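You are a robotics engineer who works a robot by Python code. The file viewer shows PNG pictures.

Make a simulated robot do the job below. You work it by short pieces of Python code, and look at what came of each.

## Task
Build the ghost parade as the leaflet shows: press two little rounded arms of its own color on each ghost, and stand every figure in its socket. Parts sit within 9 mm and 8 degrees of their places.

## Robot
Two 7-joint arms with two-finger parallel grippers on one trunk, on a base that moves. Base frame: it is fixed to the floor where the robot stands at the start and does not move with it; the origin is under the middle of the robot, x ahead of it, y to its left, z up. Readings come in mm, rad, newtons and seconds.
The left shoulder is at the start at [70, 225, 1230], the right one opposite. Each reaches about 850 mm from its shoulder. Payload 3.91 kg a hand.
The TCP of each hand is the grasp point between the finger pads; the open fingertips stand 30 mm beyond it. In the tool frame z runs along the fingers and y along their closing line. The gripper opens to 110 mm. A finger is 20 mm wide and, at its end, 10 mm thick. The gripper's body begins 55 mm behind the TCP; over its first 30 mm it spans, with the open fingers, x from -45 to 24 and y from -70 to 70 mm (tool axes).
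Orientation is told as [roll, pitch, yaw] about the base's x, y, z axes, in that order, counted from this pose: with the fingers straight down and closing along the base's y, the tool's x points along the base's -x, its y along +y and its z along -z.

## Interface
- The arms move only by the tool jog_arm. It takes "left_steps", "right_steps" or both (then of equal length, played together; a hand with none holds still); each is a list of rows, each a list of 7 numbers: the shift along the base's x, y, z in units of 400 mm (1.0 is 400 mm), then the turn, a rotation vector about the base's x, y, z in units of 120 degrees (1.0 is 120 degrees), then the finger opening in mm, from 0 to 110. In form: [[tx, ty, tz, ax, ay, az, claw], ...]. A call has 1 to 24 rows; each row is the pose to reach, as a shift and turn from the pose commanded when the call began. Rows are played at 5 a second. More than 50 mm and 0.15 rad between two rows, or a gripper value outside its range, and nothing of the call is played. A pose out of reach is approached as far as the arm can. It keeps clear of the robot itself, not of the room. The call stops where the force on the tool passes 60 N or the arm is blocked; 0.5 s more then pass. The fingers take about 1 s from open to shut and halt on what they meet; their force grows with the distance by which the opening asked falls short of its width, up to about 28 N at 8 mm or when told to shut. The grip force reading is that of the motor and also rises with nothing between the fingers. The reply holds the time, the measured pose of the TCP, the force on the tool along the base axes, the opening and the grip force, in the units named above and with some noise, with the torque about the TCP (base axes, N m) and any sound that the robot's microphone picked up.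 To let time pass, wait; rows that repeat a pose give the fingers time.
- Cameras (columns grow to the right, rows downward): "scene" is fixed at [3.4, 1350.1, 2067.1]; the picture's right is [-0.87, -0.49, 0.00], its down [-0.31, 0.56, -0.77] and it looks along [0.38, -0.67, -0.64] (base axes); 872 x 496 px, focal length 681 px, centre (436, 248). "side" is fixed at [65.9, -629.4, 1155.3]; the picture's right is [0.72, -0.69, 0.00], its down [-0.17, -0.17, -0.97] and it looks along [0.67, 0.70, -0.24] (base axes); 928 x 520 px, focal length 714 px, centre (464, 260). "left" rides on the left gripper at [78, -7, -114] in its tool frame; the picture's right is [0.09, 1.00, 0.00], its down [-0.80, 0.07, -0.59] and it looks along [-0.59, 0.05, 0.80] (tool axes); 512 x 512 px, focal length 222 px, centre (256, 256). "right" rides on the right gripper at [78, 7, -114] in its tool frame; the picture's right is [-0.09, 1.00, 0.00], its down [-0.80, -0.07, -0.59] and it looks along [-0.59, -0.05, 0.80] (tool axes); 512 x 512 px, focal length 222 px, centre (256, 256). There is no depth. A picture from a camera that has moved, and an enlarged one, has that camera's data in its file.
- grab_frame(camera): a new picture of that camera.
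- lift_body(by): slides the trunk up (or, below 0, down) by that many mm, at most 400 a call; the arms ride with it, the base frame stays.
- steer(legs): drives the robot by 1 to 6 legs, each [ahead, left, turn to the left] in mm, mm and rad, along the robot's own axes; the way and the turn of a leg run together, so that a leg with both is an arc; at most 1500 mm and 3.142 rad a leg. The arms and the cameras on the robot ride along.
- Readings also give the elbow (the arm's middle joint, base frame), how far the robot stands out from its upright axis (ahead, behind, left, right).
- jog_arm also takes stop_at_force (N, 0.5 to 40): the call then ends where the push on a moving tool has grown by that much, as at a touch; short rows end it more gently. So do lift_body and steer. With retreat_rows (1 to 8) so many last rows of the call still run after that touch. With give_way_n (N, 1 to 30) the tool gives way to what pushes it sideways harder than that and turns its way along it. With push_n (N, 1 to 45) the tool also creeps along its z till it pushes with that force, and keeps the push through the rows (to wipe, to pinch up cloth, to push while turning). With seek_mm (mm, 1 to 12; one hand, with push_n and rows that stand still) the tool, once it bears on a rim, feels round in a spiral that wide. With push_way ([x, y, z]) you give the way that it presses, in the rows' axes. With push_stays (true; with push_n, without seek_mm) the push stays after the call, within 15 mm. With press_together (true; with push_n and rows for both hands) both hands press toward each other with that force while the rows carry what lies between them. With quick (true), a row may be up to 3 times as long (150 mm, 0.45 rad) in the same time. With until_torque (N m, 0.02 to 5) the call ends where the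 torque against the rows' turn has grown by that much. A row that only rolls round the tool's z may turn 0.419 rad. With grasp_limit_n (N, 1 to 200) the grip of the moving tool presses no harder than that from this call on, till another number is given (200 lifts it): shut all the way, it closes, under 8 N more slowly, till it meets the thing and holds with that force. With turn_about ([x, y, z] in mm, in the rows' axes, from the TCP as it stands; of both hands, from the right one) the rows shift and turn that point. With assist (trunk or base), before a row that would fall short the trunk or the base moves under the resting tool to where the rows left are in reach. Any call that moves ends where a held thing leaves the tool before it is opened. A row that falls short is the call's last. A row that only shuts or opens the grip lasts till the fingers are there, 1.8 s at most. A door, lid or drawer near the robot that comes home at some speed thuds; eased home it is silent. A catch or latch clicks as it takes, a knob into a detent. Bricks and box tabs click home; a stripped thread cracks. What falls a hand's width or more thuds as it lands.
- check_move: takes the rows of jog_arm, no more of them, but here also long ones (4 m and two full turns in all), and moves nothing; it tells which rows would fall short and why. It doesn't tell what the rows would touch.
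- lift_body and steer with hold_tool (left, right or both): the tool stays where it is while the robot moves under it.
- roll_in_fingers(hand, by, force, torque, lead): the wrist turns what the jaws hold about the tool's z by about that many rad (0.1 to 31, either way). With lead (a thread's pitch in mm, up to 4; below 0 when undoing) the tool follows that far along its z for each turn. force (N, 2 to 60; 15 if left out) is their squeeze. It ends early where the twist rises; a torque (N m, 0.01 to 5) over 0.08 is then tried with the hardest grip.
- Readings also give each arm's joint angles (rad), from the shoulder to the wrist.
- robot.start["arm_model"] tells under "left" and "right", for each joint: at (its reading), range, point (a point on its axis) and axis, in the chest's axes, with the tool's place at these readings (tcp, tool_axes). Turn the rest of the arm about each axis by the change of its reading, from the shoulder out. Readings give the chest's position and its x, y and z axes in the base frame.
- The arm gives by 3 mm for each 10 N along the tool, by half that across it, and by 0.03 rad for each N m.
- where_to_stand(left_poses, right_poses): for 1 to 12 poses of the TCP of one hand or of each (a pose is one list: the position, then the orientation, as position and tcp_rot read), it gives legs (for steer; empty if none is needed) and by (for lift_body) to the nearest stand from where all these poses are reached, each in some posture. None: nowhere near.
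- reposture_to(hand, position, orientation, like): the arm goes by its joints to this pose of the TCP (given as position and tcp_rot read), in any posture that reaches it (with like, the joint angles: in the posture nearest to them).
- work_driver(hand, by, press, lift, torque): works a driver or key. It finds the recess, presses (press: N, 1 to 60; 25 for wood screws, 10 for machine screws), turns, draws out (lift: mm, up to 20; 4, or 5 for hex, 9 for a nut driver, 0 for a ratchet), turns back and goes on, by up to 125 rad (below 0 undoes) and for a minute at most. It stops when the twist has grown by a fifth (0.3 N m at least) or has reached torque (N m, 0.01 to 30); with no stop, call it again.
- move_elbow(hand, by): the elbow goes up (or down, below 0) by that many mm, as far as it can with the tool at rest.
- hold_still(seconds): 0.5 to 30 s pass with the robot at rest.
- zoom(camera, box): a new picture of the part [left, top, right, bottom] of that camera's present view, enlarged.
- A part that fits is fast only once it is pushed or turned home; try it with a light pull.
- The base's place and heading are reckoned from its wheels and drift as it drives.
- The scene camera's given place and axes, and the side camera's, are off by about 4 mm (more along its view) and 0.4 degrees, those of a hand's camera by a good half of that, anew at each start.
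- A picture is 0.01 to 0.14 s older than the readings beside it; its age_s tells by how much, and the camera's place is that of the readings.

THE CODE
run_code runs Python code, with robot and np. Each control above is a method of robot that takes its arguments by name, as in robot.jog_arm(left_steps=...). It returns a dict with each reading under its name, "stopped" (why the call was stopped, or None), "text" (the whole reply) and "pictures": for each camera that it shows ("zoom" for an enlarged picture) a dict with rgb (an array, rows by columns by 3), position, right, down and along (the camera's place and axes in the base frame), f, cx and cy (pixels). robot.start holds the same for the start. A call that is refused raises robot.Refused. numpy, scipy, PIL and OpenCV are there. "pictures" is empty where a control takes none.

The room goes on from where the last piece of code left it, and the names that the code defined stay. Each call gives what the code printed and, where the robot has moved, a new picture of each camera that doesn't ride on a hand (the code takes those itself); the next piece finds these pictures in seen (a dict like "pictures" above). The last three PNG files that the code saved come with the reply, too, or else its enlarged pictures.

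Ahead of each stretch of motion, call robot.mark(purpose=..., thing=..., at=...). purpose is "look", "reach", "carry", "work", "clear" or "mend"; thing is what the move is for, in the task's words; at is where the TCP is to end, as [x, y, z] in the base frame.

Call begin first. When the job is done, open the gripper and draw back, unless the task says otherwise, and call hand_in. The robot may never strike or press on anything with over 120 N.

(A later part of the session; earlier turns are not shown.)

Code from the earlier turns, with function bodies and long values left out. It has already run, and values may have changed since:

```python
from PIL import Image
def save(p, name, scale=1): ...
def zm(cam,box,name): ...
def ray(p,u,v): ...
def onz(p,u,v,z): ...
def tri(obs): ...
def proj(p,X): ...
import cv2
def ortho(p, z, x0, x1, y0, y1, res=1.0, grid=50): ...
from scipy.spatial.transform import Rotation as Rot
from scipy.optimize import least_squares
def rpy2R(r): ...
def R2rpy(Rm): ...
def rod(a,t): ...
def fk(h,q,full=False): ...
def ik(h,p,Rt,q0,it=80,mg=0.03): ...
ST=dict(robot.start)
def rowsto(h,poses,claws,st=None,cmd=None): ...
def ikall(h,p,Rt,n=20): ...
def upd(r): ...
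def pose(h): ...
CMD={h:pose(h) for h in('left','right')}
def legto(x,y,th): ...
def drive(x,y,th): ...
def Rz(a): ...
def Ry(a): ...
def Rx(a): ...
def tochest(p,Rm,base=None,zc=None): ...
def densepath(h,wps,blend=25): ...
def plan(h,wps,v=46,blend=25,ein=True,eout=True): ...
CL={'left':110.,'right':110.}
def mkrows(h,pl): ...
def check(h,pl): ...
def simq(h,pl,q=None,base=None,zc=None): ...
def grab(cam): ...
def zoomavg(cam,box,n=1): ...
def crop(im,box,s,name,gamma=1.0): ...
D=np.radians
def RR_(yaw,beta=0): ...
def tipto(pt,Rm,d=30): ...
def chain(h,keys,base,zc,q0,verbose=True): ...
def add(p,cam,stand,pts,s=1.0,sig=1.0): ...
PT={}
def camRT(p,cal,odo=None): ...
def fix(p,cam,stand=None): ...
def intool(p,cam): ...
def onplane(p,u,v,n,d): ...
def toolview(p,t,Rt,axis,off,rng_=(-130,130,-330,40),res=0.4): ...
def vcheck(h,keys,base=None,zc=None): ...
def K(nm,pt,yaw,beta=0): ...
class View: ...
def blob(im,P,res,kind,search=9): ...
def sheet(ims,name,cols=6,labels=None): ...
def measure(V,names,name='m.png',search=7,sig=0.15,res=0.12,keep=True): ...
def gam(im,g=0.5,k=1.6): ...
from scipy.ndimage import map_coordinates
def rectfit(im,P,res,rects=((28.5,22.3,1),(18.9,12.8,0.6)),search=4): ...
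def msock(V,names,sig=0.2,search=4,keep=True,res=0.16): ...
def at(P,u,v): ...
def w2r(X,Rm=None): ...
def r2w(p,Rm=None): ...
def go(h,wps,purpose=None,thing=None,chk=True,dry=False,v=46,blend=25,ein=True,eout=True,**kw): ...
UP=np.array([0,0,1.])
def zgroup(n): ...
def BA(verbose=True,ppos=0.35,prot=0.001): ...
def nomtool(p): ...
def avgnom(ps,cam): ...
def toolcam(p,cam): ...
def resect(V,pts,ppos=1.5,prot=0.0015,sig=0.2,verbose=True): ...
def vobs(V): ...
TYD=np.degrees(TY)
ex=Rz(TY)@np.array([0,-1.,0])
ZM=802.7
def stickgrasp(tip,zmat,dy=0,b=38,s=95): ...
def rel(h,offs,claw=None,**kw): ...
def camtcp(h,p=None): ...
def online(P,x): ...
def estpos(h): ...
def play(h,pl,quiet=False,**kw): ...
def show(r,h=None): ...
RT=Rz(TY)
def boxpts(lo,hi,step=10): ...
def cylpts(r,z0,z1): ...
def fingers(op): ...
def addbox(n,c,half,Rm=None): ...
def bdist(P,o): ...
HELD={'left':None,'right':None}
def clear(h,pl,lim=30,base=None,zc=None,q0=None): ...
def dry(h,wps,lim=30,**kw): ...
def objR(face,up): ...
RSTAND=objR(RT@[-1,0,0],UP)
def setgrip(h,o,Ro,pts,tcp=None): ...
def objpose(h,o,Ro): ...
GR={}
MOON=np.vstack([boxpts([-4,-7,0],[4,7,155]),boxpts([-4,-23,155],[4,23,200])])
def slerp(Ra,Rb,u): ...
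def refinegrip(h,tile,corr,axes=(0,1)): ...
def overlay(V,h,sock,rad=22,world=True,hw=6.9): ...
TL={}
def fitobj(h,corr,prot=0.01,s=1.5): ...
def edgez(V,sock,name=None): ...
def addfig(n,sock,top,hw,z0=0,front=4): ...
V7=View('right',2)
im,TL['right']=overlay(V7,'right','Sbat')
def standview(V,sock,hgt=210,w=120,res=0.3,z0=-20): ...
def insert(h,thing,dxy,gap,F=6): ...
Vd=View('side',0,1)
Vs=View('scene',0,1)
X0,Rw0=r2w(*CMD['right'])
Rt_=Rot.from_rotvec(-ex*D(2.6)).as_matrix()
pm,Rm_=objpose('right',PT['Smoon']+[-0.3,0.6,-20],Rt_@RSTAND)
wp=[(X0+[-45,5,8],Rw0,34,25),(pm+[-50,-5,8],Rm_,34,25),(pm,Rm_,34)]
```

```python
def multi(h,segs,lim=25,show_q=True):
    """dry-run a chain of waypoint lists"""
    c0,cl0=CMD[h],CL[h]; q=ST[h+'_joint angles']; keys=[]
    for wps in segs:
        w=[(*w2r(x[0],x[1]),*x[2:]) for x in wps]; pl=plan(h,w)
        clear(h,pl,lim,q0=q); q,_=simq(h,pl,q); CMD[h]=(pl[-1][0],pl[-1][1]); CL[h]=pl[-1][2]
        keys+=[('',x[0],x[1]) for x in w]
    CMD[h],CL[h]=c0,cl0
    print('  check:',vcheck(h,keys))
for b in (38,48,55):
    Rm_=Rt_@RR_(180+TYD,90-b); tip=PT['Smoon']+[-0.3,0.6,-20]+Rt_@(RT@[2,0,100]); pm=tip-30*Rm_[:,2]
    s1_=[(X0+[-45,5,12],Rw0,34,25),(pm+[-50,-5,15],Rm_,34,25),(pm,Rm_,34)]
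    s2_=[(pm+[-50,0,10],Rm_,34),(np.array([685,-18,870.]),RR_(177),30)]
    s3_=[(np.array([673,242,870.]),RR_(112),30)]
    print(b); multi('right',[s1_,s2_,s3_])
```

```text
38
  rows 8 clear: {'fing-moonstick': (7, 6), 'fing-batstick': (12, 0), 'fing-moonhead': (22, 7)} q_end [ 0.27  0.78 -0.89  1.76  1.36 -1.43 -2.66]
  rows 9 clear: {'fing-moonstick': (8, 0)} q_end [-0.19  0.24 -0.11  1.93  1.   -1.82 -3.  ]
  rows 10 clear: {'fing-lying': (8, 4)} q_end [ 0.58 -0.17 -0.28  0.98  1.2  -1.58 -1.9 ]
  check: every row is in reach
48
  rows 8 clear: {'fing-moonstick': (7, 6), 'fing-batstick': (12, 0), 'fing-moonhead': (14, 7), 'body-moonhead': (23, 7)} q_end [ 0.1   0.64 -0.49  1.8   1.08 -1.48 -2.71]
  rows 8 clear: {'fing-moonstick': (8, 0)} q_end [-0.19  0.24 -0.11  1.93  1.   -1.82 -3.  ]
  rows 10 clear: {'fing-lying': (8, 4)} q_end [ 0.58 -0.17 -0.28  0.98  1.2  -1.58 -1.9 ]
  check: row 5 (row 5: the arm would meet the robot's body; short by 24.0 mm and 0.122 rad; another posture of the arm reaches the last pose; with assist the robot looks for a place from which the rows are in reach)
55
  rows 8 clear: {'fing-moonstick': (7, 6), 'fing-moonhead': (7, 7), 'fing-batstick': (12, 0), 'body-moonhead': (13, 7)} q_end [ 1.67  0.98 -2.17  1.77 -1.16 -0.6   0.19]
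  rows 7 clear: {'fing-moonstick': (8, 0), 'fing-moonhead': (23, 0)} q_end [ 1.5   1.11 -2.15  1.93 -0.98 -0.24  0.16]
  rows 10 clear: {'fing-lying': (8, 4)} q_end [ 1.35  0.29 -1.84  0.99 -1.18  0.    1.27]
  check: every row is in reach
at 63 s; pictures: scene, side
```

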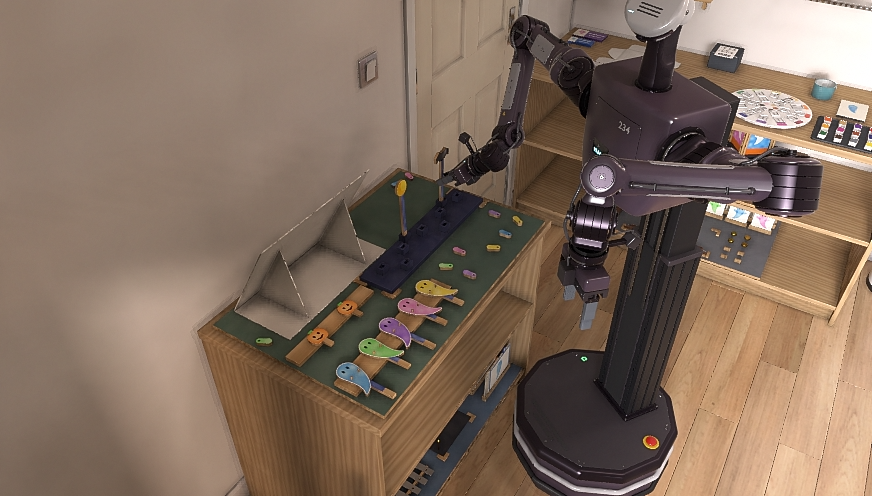

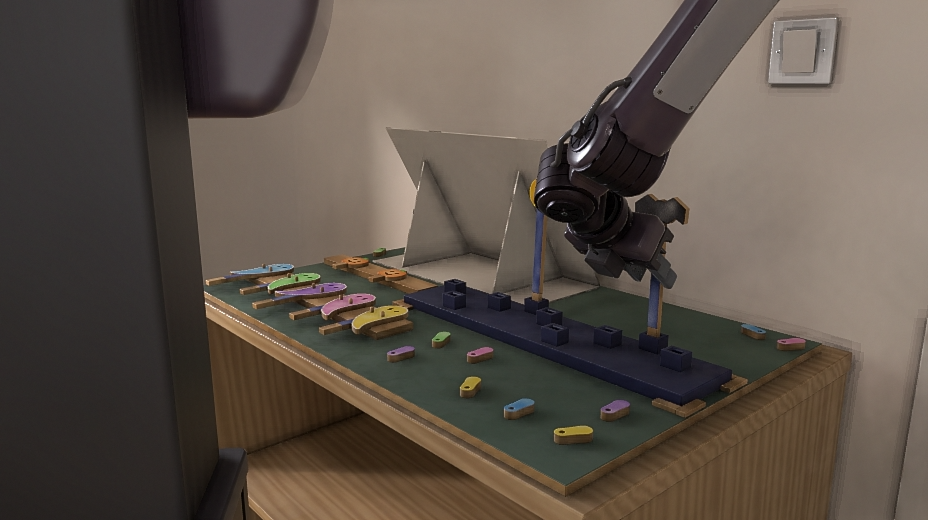

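```python
b=50
Rm_=Rt_@RR_(180+TYD,90-b); tip=PT['Smoon']+[-0.3,0.6,-20]+Rt_@(RT@[2,0,97]); pm=tip-30*Rm_[:,2]
Rmid=RR_(180+TYD,90-64)
s1_=[(X0+[-45,5,12],RR_(180+TYD,90-46),34,25),(np.array([775,-95,950.]),Rmid,34,30),(pm+[-45,-5,12],Rm_,34,25),(pm,Rm_,34)]
multi('right',[s1_])
r=go('right',s1_,'mend','moon')
V8=View('right',2); t=V8.tile(tip,40,1); save(t,'m1.png',1.5)
```

```text
rows 9 clear: {'fing-moonstick': (7, 7), 'fing-batstick': (12, 0), 'fing-moonhead': (14, 8), 'body-moonhead': (20, 8)} q_end [ 1.5   0.99 -1.98  1.76 -1.24 -0.77  0.2 ]
  check: every row is in reach
t=65.2 stopped=
 right: p=[835.2, 23.3, 942.8] rot=[0.002, 0.652, 3.086] F=[-0.1, 0.8, -0.5] M=[0.01, 0.01, 0.04] open=33.9 grip=0.0 cmd=[834.07  24.77 941.49]
   q=[1.506, 1.023, -1.979, 1.794, -1.251, -0.777, 0.211] elbow=[749.4, -222.0, 1293.1]
at 65 s; pictures: scene, side, m1.png
```

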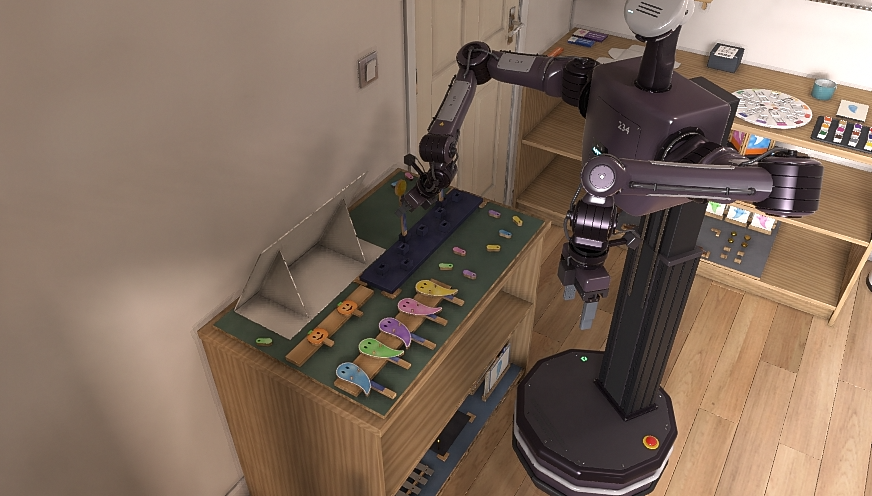

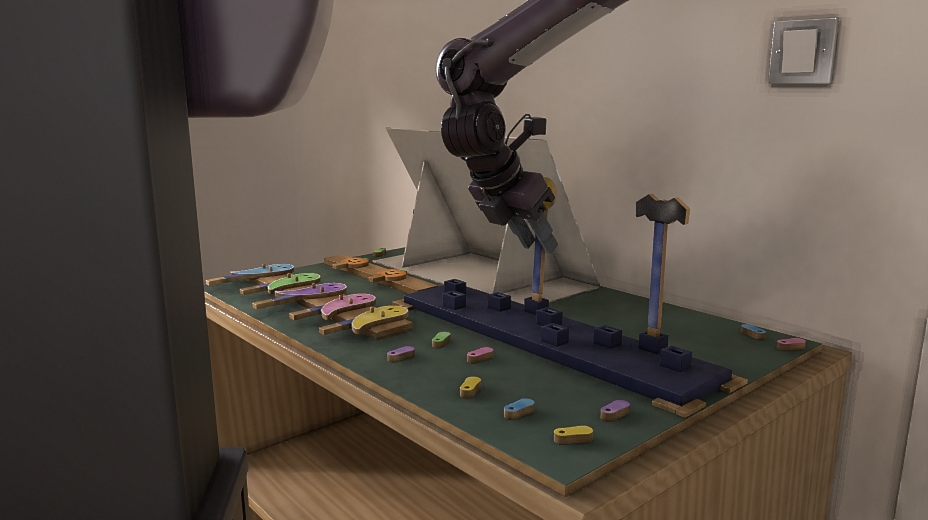

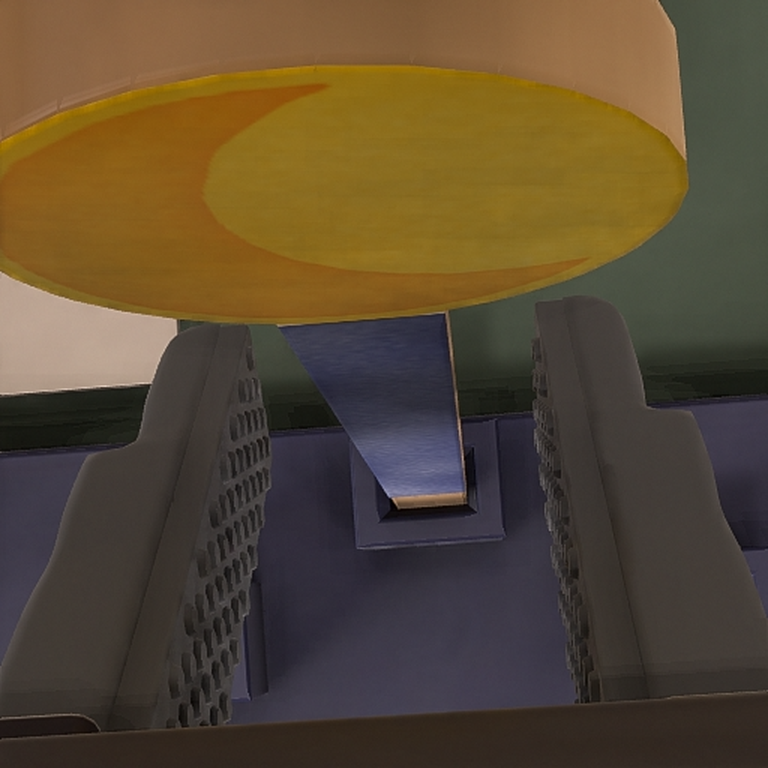

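```python
r=rel('right',[[0,0,0]],0,quiet=True)
setgrip('right',PT['Smoon']+[-0.3,0.6,-20],Rt_@RSTAND,MOON)
pm2,Rm2=objpose('right',PT['Smoon']+[-0.3,0.6,-20],RSTAND)
r=go('right',[(pm2,Rm2,0)],'mend','moon',v=4)
Vd=View('side',0,1); Vs=View('scene',0,1); print(edgez(Vd,'Smoon'),edgez(Vd,'Sbat'))
sheet([standview(Vd,'Smoon',res=0.25),standview(Vs,'Smoon',res=0.25),standview(Vd,'Sbat',res=0.25)],'m2.png')
```

```text
t=66.8 stopped=
 right: p=[829.4, 24.1, 943.3] rot=[0.0, 0.704, 3.084] F=[2.6, -0.8, 2.3] M=[-0.09, -0.25, 0.0] open=13.2 grip=28.0 cmd=[828.62  25.06 940.83]
   q=[1.491, 0.99, -1.988, 1.81, -1.293, -0.843, 0.291] elbow=[749.3, -209.5, 1289.1]
9.75 9.85
at 67 s; pictures: scene, side, m2.png
```

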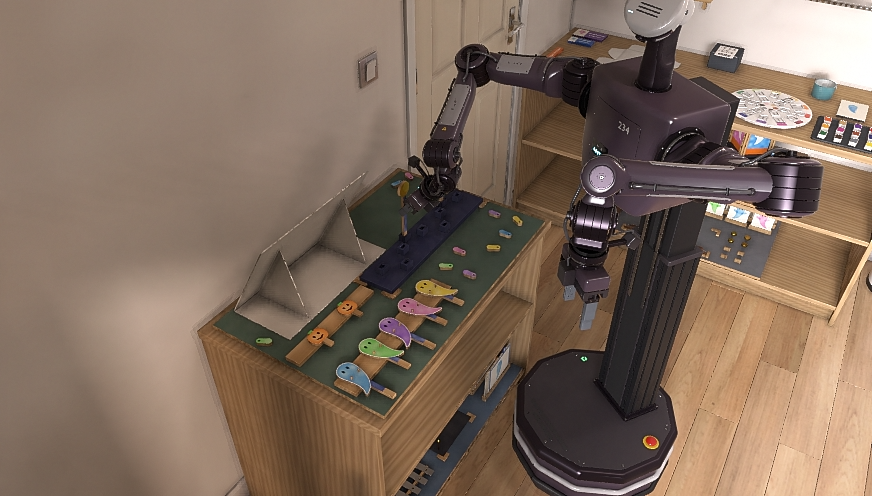

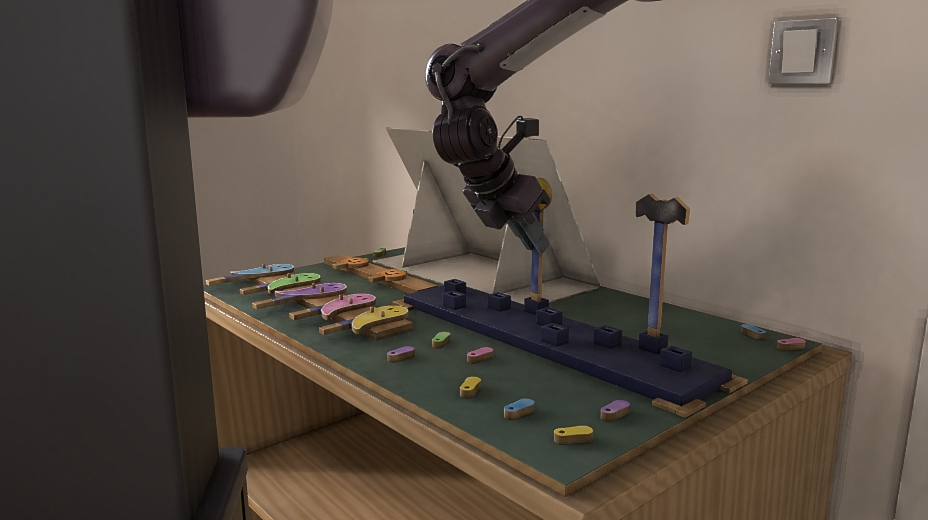

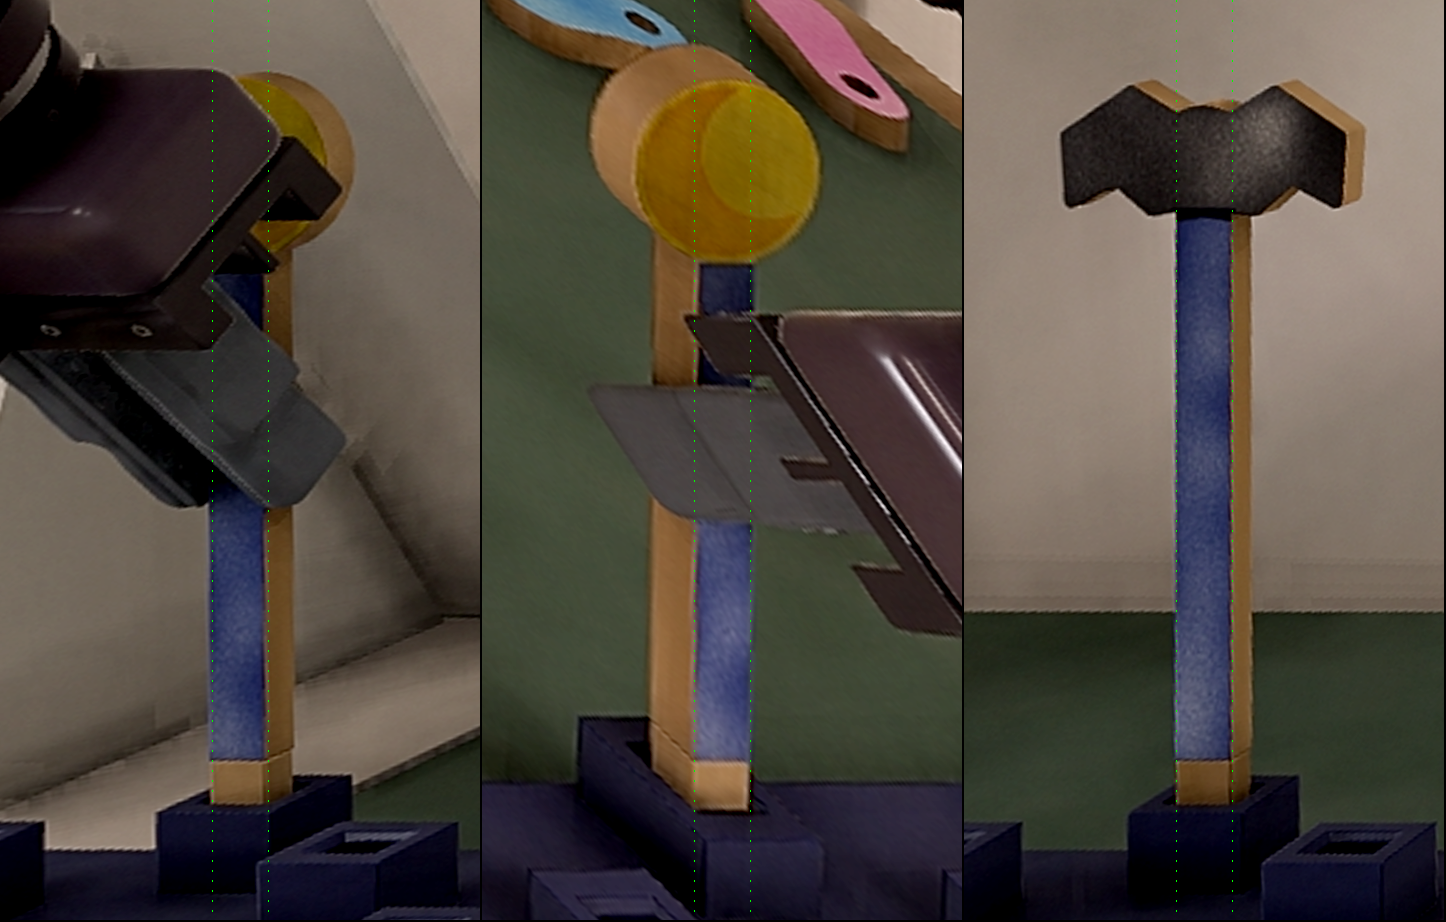

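```python
X0,Rw0=r2w(*CMD['right'])
robot.mark(purpose='clear',thing='moon',at=[float(x) for x in w2r(X0+[-50,0,5])])
r=rel('right',[[0.3,0,0.3]],34,quiet=True); HELD['right']=None
def armmask(im,res,hole):
    f=cv2.GaussianBlur(im.astype(np.float32),(0,0),0.25/res); lab=cv2.cvtColor(np.clip(f,0,255).astype(np.uint8),cv2.COLOR_RGB2LAB).astype(float)
    return lab
def armdir0(V,k):
    im,P=V.patch(PT[k],36,0.2); lab=armmask(im,0.2,None); n=im.shape[0]; yy,xx=np.mgrid[:n,:n]; rr=np.hypot(yy-n/2+.5,xx-n/2+.5)*0.2
    ref=np.median(lab[(rr>4.5)&(rr<6.5)],0); hue=np.arctan2(lab[...,2]-128,lab[...,1]-128); h0=np.arctan2(ref[2]-128,ref[1]-128)
    ch=np.hypot(lab[...,2]-128,lab[...,1]-128); c0=np.hypot(ref[2]-128,ref[1]-128)
    m=((np.abs((hue-h0+np.pi)%(2*np.pi)-np.pi)<(0.16 if k.startswith('yel') else 0.5))&(ch>0.5*c0)&(lab[...,0]>0.72*ref[0])).astype(np.uint8)
    m=cv2.morphologyEx(m,cv2.MORPH_OPEN,np.ones((5,5),np.uint8)); nl,lb=cv2.connectedComponents(m); l=np.bincount(lb[(rr>4.5)&(rr<6.5)]).argmax()
    m=lb==l; d=P[m].mean(0)-PT[k]; im[m^(cv2.erode(m.astype(np.uint8),np.ones((3,3)))>0)]=(255,0,0)
    return np.degrees(np.arctan2(d[1],d[0])),im
AD={}; ims=[]; Vd=View('side',0,1)
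for k in ['pinkA','purpleA','greenA','yellowA','blueA','yellowB','purpleB','blueB','pinkB']:
    AD[k],im=armdir0(Vd,k); ims.append(im)
print({k:round(float(v),1) for k,v in AD.items()}); sheet(ims,'m1.png',5)
def armgrasp(hole,ang,zbot,tipside,s=3.0):
    d=np.array([np.cos(D(ang)),np.sin(D(ang)),0]); return np.r_[hole[:2],zbot+30]+d*s, RR_(ang+(180 if tipside else 0))
pg,Rg=armgrasp(PT['pinkA'],AD['pinkA'],ZM,True)
wp=[(X0+[-50,0,5],Rw0,34,30),(pg+[15,5,60],Rg,32,30),(pg+[0,0,20],Rg,32)]
multi('right',[wp])
r=go('right',wp,'reach','pink arm')
V9=View('right',2); save(V9.p,'a.png',2)
im,P=V9.patch(PT['pinkA']+[10,0,0],30,0.06); Image.fromarray(im).save('m2.png')
```

```text
{'pinkA': -2.7, 'purpleA': -2.7, 'greenA': 26.9, 'yellowA': 27.2, 'blueA': -2.3, 'yellowB': -32.7, 'purpleB': -2.7, 'blueB': 66.9, 'pinkB': -28.8}
  rows 9 clear: {'fing-moonstick': (9, 0), 'fing-cab': (20, 8)} q_end [ 1.29  1.11 -1.95  1.89 -1.   -0.31  0.12]
  check: every row is in reach
t=71.3 stopped=
 right: p=[676.7, -16.9, 852.9] rot=[0.002, -0.002, 3.089] F=[-0.1, -0.2, 0.3] M=[-0.04, -0.02, 0.03] open=32.0 grip=0.0 cmd=[676.75 -15.54 852.7 ]
   q=[1.344, 1.126, -2.009, 1.916, -0.983, -0.297, 0.12] elbow=[741.4, -254.9, 1274.0]
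at 71 s; pictures: scene, side, m1.png, a.png, m2.png
```

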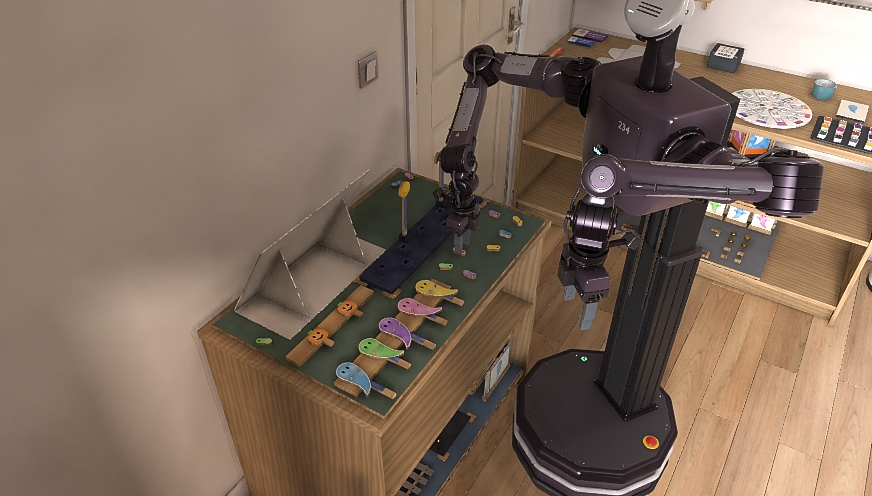

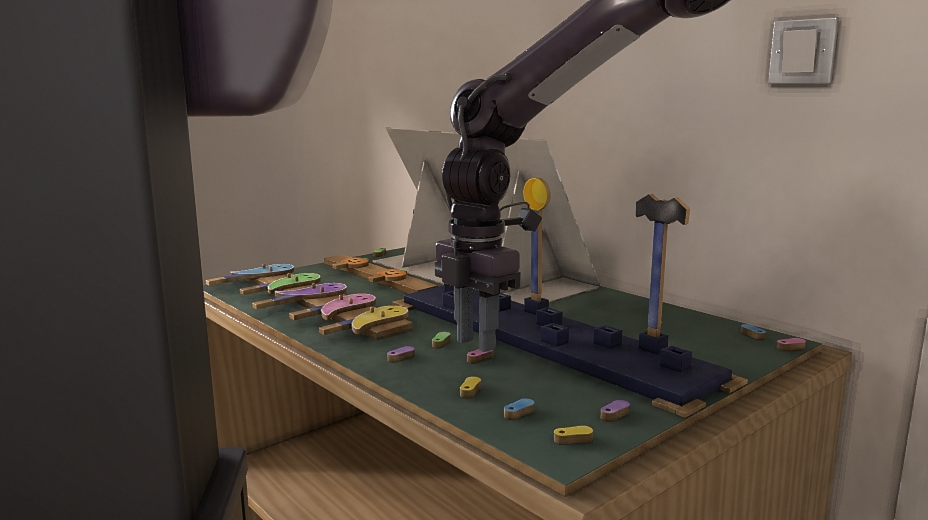

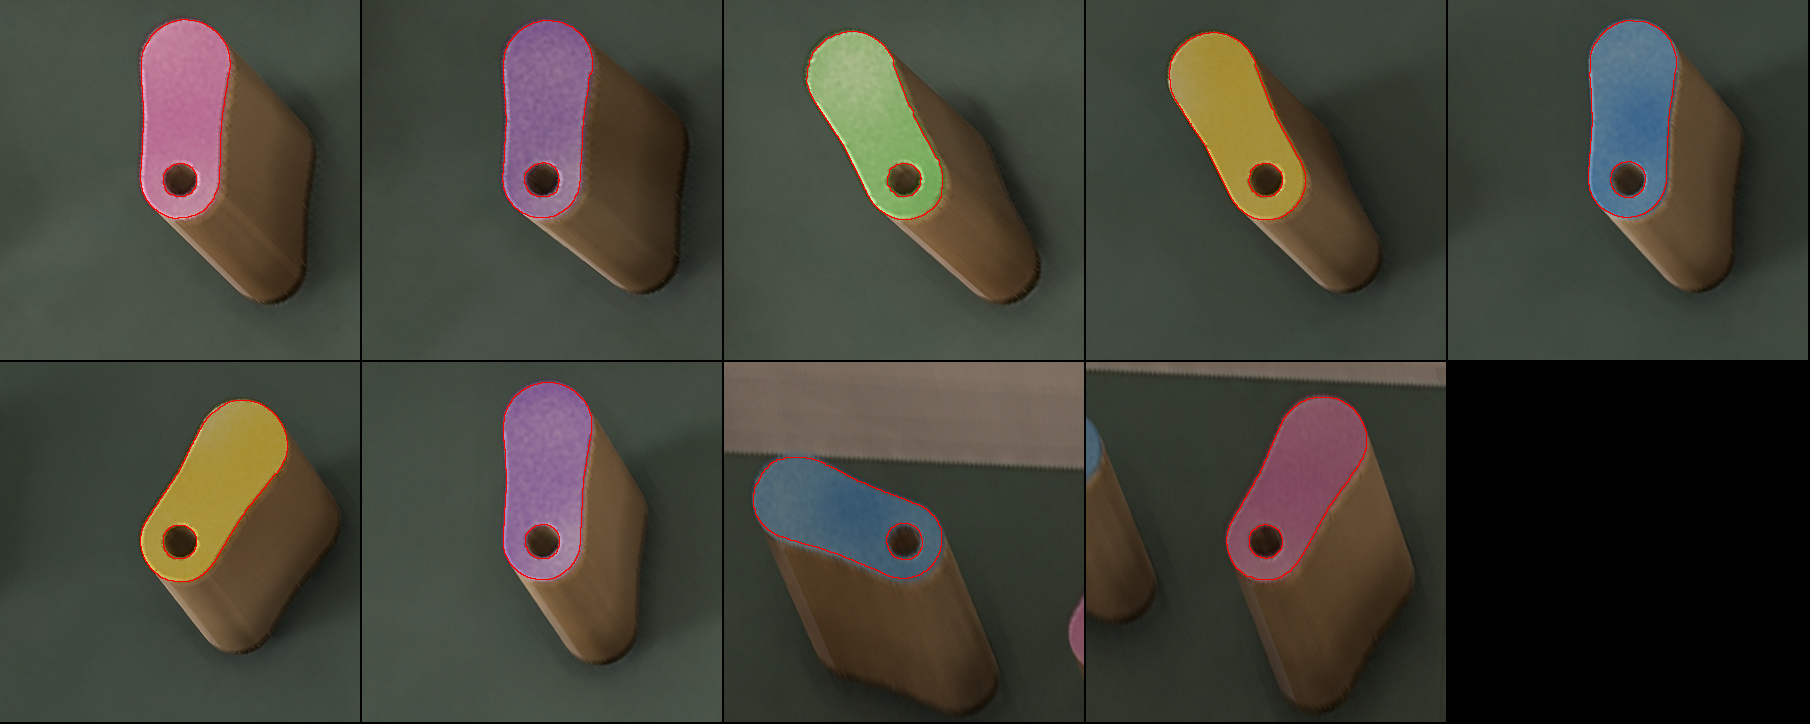

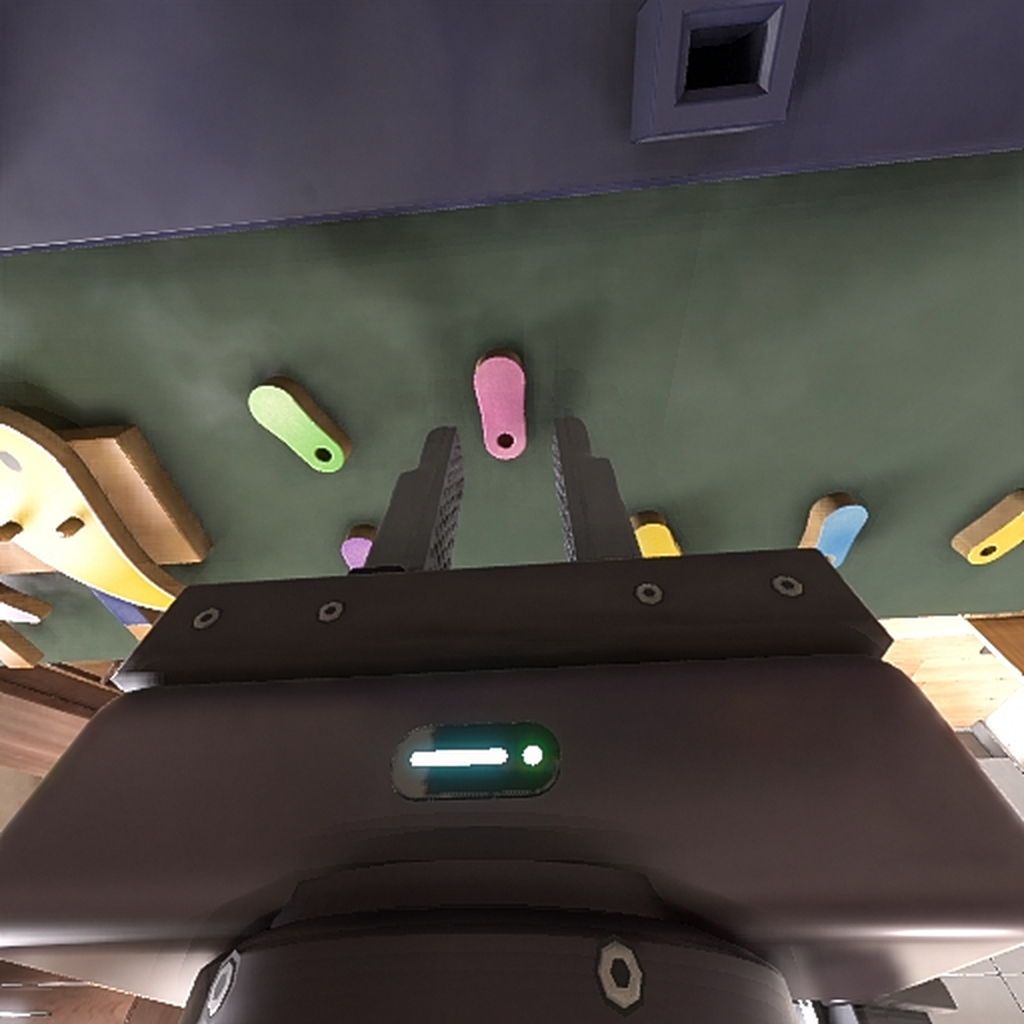

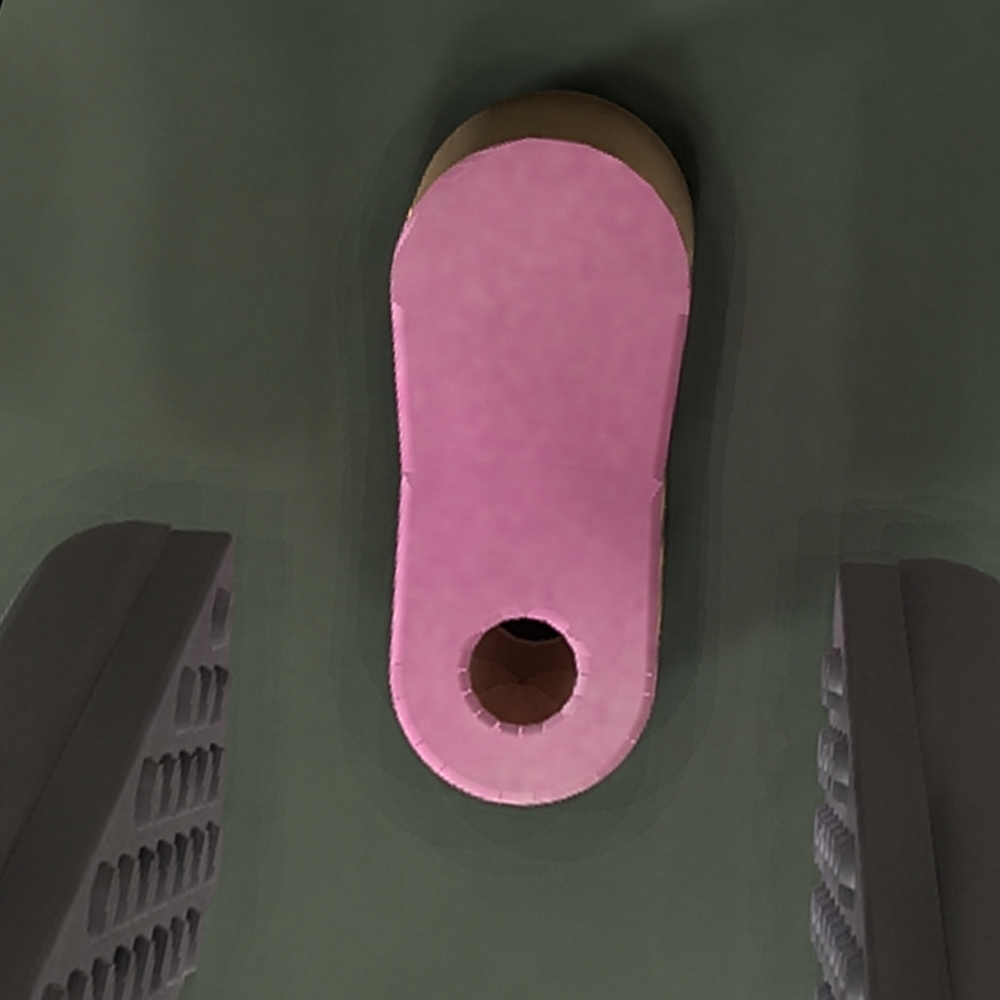

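```python
measure(V9,['pinkA','greenA','yellowB'],'m1.png',4,0.2)
ims,_=msock(V9,['Spk2'],0.4)
BA(ppos=0.8); t9,R9=resect(V9,vobs(V9))
Vs=View('scene',0,1); Vd=View('side',0,1)
GN=dict(yellow='y',pink='pi',purple='pu',green='g',blue='b')
def ghostframe(g):
    a,b=PT[GN[g]+'eL'],PT[GN[g]+'eR']; c=(a+b)/2; tt=(PT[GN[g]+'tL']+PT[GN[g]+'tR'])/2
    u=c-tt; u[2]=0; v=a-b
    return c,np.degrees(np.arctan2(u[1],u[0])),np.degrees(np.arctan2(-v[0],v[1])),np.linalg.norm(u),np.linalg.norm(v)
for g in GN: print(g,ghostframe(g))
ims=[]
for V in (Vs,Vd):
    c=ghostframe('pink')[0]
    for sgn in(1,-1):
        X=c+RT@[-28.6,13.5*sgn,5]; d=X-V.cal()['position']; d[2]=0; d/=np.linalg.norm(d); e=np.cross(d,UP)
        im,P=V.patch(X,12,0.06,e,(0,0,-1),n=3)
        for k in range(-10,11,2): cv2.drawMarker(im,(200,int(200+k/0.06)),(255,0,0),0,5,1); cv2.drawMarker(im,(int(200+k/0.06),200),(255,0,0),0,5,1)
        ims.append(im)
sheet(ims,'m2.png',4)
```

```text
right {'pinkA': [-0.3, -1.3], 'greenA': [-0.3, -1.4], 'yellowB': [-0.8, -1.3]}
right {'Spk2': [-0.3, -0.9]}
scene [ 1.98  0.03 -3.23] [ 0.33  0.06 -0.01] +- [3.02 1.81 3.07] [0.04 0.09 0.08]
side [-3.45  0.16 -2.89] [-0.01  0.03  0.11] +- [1.94 1.37 1.82] [0.03 0.11 0.03]
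left [ 1.23 -0.92 -1.2 ] [0.08 0.04 0.17] +- [0.4  1.73 1.57] [0.18 0.15 0.08]
right [2.2  0.98 1.39] [-0.1  -0.18 -0.22] +- [0.32 0.96 0.99] [0.07 0.09 0.07]
odo 1 [0.8  2.41] 0.15
odo 2 [-1.72  2.36] 0.42
rms 0.5 worst [('right', 'Spk2', 1.6), ('right', 'yellowB', 1.2), ('right', 'purpleA', 1.2), ('scene', 'Syellow', 1.1), ('right', 'Spk2', 1.1)]
z {'S': 841.04, 'T': 810.88, 'E': 822.9, 'H': 812.9}
  view right [-1.31  0.22 -0.12] [-0.   -0.   -0.02]
  view right [ 0.62 -0.65  0.45] [0.01 0.   0.06]
  view right [ 0.16 -0.16 -0.04] [0. 0. 0.]
  view right [-0.33  0.12  0.05] [ 0.01 -0.02 -0.02]
resect d [-0.27  0.19  0.05] [ 0.03 -0.03 -0.03] rms 0.32 tcp [676.07 -15.41 853.32] cmd [675.88 -13.35 852.7 ] read [675.84 -14.71 852.9 ] rot vs cmd [-0.08  0.26  0.07]
yellow (array([694.27, 177.23, 822.89]), np.float64(-2.549684993223616), np.float64(-2.6439707688866845), np.float64(123.07913132358557), np.float64(15.894202901481144))
pink (array([698.19, 262.22, 822.9 ]), np.float64(-2.448191125083328), np.float64(-2.539935375851338), np.float64(122.97557673353619), np.float64(15.918746734721054))
purple (array([702.14, 347.17, 822.9 ]), np.float64(-2.5770764820765053), np.float64(-3.010514735798307), np.float64(141.1948963411745), np.float64(15.876186055140462))
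green (array([706.15, 432.13, 822.89]), np.float64(-2.356435608624628), np.float64(-2.5355411530263674), np.float64(123.20933049743546), np.float64(15.97068726041735))
blue (array([708.17, 523.57, 822.9 ]), np.float64(-2.278717715840294), np.float64(-2.5525820614983443), np.float64(141.13221433609195), np.float64(15.898716170726376))
at 71 s; pictures: m1.png, m2.png
```

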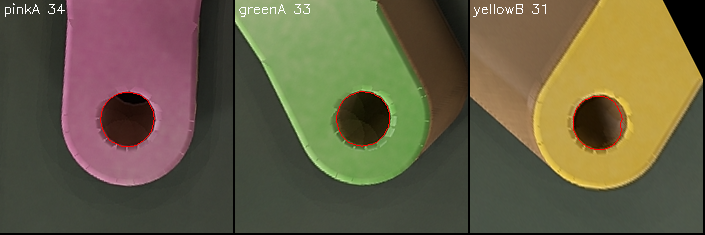

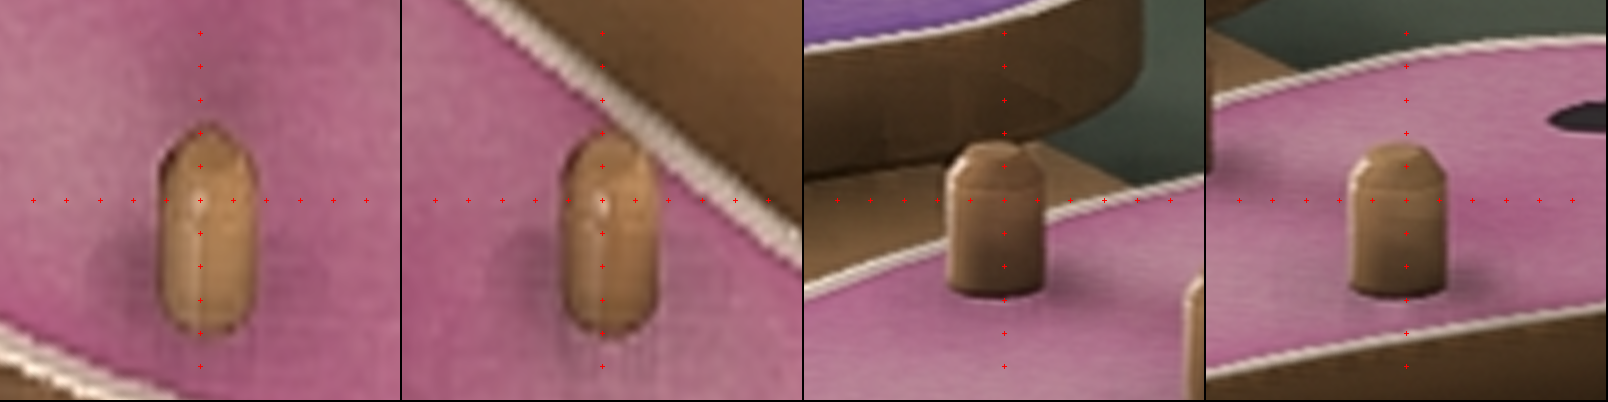

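```python
ZM=802.9; ZF=822.9
def sync(h,t): CMD[h]=(w2r(t),CMD[h][1])
sync('right',t9)
pg,Rg=armgrasp(PT['pinkA'],AD['pinkA'],ZM+2,True,2.0)
r=go('right',[(pg+[0,0,12],Rg,30,5),(pg,Rg,30)],'reach','pink arm',v=12,quiet=True)
r=rel('right',[[0,0,0]],0)
V10=View('right',2)
o=measure(V10,['pinkA','greenA','yellowB'],'m1.png',4,0.2,keep=False)
t10,R10=resect(V10,[(PT[k],proj(V10.cal(),o[k])) for k in('greenA','yellowB')])
t=V10.tile(PT['pinkA']+[8,0,0],22,2); save(t,'m2.png',2)
```

```text
t=73.7 stopped=
 right: p=[674.7, -15.4, 833.7] rot=[0.001, 0.002, 3.089] F=[0.2, 0.2, 0.0] M=[0.0, -0.04, 0.0] open=15.2 grip=27.6 cmd=[675.73 -16.31 834.9 ]
   q=[1.342, 1.079, -2.063, 1.878, -0.925, -0.302, 0.126] elbow=[741.5, -242.7, 1265.8]
right {'pinkA': [1.4, 2.2], 'greenA': [0.7, 0.8]}
Traceback (most recent call last):
  File "code59", line 10, in <module>
    t10,R10=resect(V10,[(PT[k],proj(V10.cal(),o[k])) for k in('greenA','yellowB')])
                                              ~^^^
KeyError: 'yellowB'
at 74 s; pictures: scene, side, m1.png
```

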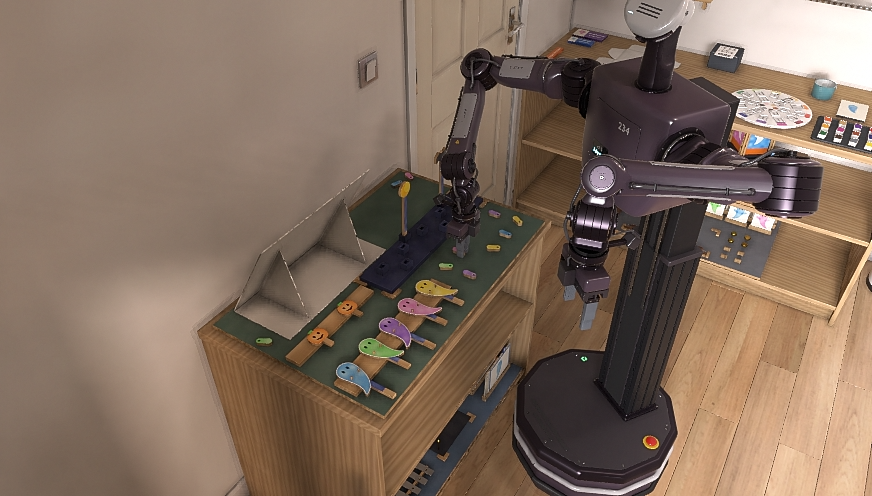

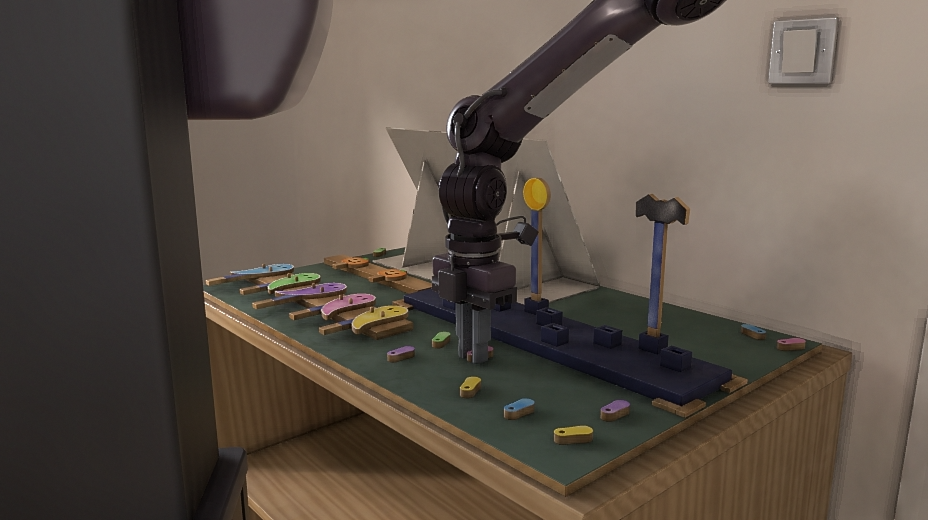

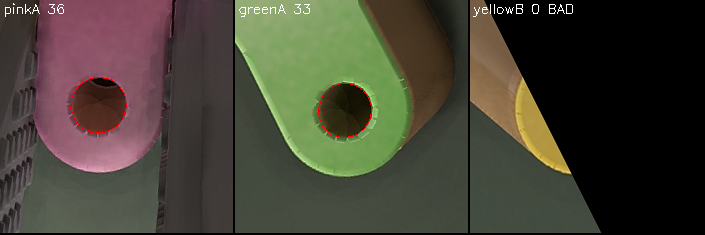

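```python
def toolpatch(h,Xt,rad,res,n=2,ext=(0,1,0),eyt=(-1,0,0)):
    q=toolcam(dict(f=221.8,cx=256.,cy=256.),h); uv=proj(q,Xt); d=(np.array(Xt)-q['position'])@q['along']; hw=max(rad*221.8/d*1.25,512/12)
    u=np.clip(uv[0],hw,512-hw); v=np.clip(uv[1],hw,512-hw)
    t=zoomavg(h,[u-hw,v-hw,u+hw,v+hw],n); q=toolcam(t,h)
    a=(np.arange(int(2*rad/res))+0.5)*res-rad; A,B=np.meshgrid(a,a)
    P=np.array(Xt,float)+A[...,None]*np.array(ext,float)+B[...,None]*np.array(eyt,float); uv=proj(q,P).astype(np.float32)
    return np.ascontiguousarray(cv2.remap(t['rgb'],uv[...,0]-.5,uv[...,1]-.5,cv2.INTER_CUBIC)),P
def circfit(im,P,res,c,r0,angs,w=1.0):
    f=cv2.GaussianBlur(im.astype(np.float32),(0,0),0.12/res); c=np.array(c,float); n=im.shape[0]
    for it in range(3):
        pts=[]
        for a in angs:
            rr=np.arange(r0-w,r0+w,0.03)/res; xs=c[0]+rr*np.cos(a); ys=c[1]+rr*np.sin(a)
            v=np.stack([map_coordinates(f[...,k],[ys,xs],order=1) for k in range(3)],1); g=np.linalg.norm(np.gradient(v,axis=0),axis=1); i=g.argmax(); pts.append((xs[i],ys[i]))
        pts=np.array(pts); s=least_squares(lambda p:(np.hypot(*(pts-p[:2]).T)-p[2])*res,[*c,r0/res],loss='soft_l1',f_scale=0.08); c=s.x[:2]
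    cv2.circle(im,(int(round(c[0]*16)),int(round(c[1]*16))),int(s.x[2]*16),(255,255,0),1,cv2.LINE_AA,4)
    return at(P,c[0]+.5,c[1]+.5),s.x[2]*res
def armingrip(h,tipside,ztop=22,s=2.0,name='m1.png'):
    sg=1 if tipside else -1; res=0.07
    im,P=toolpatch(h,[sg*(12-s),0,ztop],26,res); n=im.shape[0]
    def px(X): return np.array([(X[1]-P[0,0,1])/res,(P[0,0,0]-X[0])/res])
    sub=px([-sg*s,0]).astype(int); k=int(9/res)
    Xh,a=blob(im[sub[1]-k:sub[1]+k,sub[0]-k:sub[0]+k].copy(),P[sub[1]-k:sub[1]+k,sub[0]-k:sub[0]+k],res,'hole',3)
    Xh,rh=circfit(im,P,res,px(Xh),3.25,np.linspace(0,6.283,40,endpoint=False),0.5)
    a0=-np.pi/2*sg
    Xt,rt=circfit(im,P,res,px(Xh+[sg*23.2,0,0]),9,a0+np.linspace(-1.5,1.5,40),0.8)
    Image.fromarray(im).save(name); d=Xt-Xh
    ang=np.degrees(np.arctan2(d[1]*sg,d[0]*sg))
    print('hole in tool',Xh,'r',round(rh,2),'tip',Xt,'r',round(rt,2),'len',round(float(np.linalg.norm(d)),2),'ang',round(ang,2))
    return Xh,ang
Xh,ang=armingrip('right',True)
ARM=boxpts([-8,-9,0],[32,9,10],5)
def setarmgrip(h,Xh,tipside,ang=0):
    sg=1 if tipside else -1; x=sg*np.array([np.cos(D(ang)),np.sin(D(ang)),0]); Ra=objR(x,[0,0,-1])
    GR[h]=(np.array(Xh)+[0,0,10],Ra); HELD[h]=ARM@Ra.T+GR[h][0]
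setarmgrip('right',Xh,True)
GA={g:TYD for g in GN}; GC={g:ghostframe(g)[0] for g in GN}
def peg(g,side): return GC[g]+Rz(D(GA[g]))@[-29.2,13.5*side,0]
def armtarget(h,g,side,dz): return objpose(h,peg(g,side)+[0,0,dz],Rz(D(GA[g]+65*side)))
X0,Rw0=r2w(*CMD['right']); ph,Rh=armtarget('right','pink',-1,13)
wp=[(X0+[0,5,50],Rw0,0,30),(ph+[0,-15,18],Rh,0,20),(ph,Rh,0)]
multi('right',[wp])
```

```text
hole in tool [-0.45 -0.33 22.  ] r 3.48 tip [22.95  0.13 22.  ] r 9.18 len 23.41 ang 1.13
  rows 11 clear: {'held-lying': (4, 10), 'fing-lying': (6, 10), 'held-cab': (23, 0)} q_end [ 1.32  0.27 -1.79  0.95 -1.2  -0.04  1.23]
  check: every row is in reach
at 74 s; pictures: scene, side, m1.png
```

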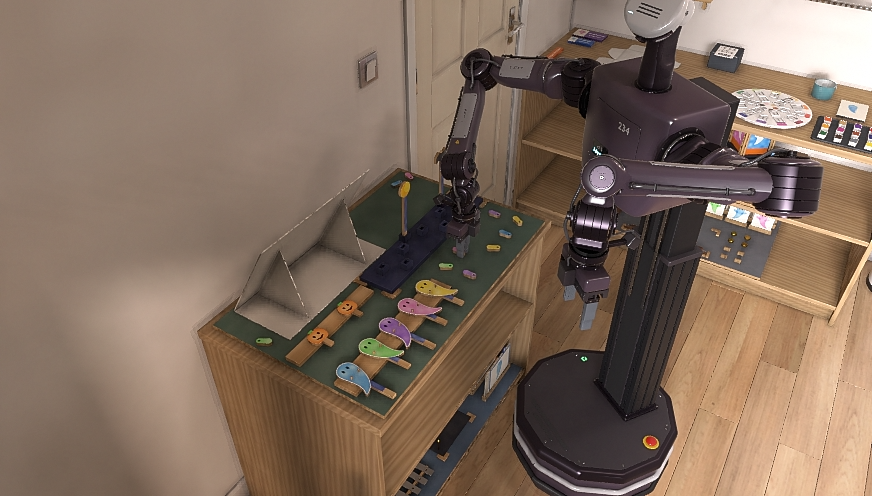

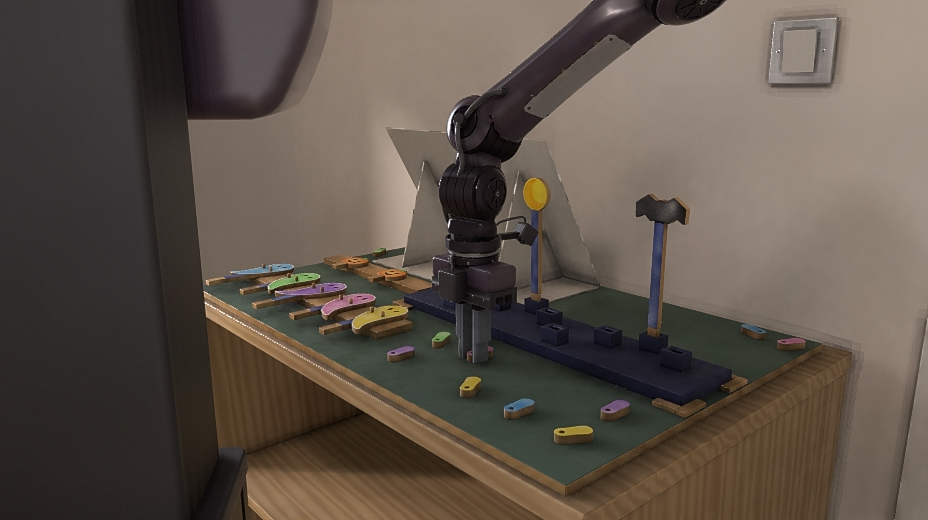

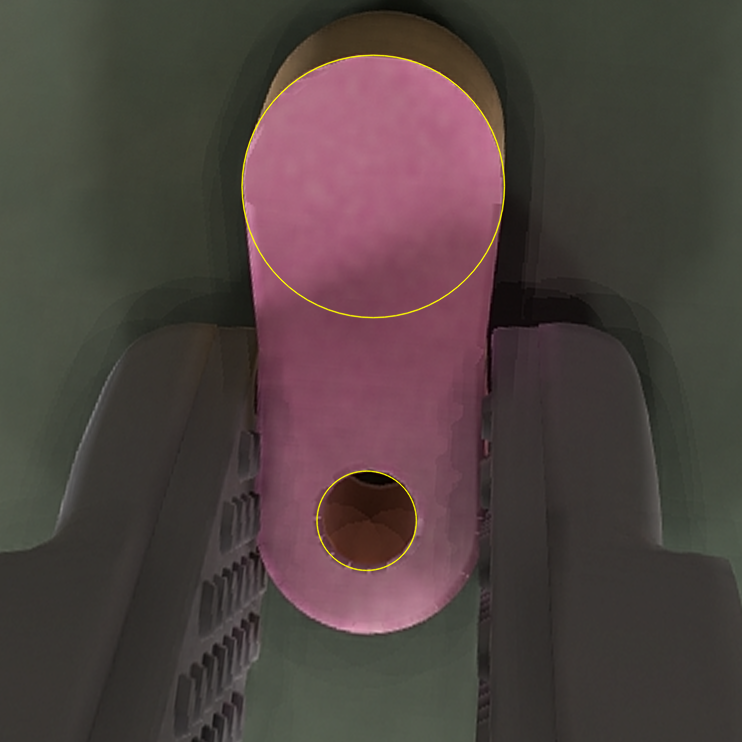

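```python
Vs=View('scene',0,1); Vd=View('side',0,1); ims=[]
dA=np.array([np.cos(D(AD['pinkA'])),np.sin(D(AD['pinkA'])),0])
for V in(Vs,Vd):
    im,P=V.patch(PT['pinkA']+dA*15,26,0.08,n=2)
    for s_,r_ in((0,8),(23.2,9)):
        c=PT['pinkA']+dA*s_; cv2.circle(im,(int((P[0,0,1]-c[1])/0.08),int((P[0,0,0]-c[0])/0.08)),int(r_/0.08),(255,255,0),1)
    ims.append(im)
sheet(ims,'m1.png'); t=Vd.tile(PT['pinkA'],20,2); save(t,'m2.png',1.5)
```

```text
at 74 s; pictures: m1.png, m2.png
```

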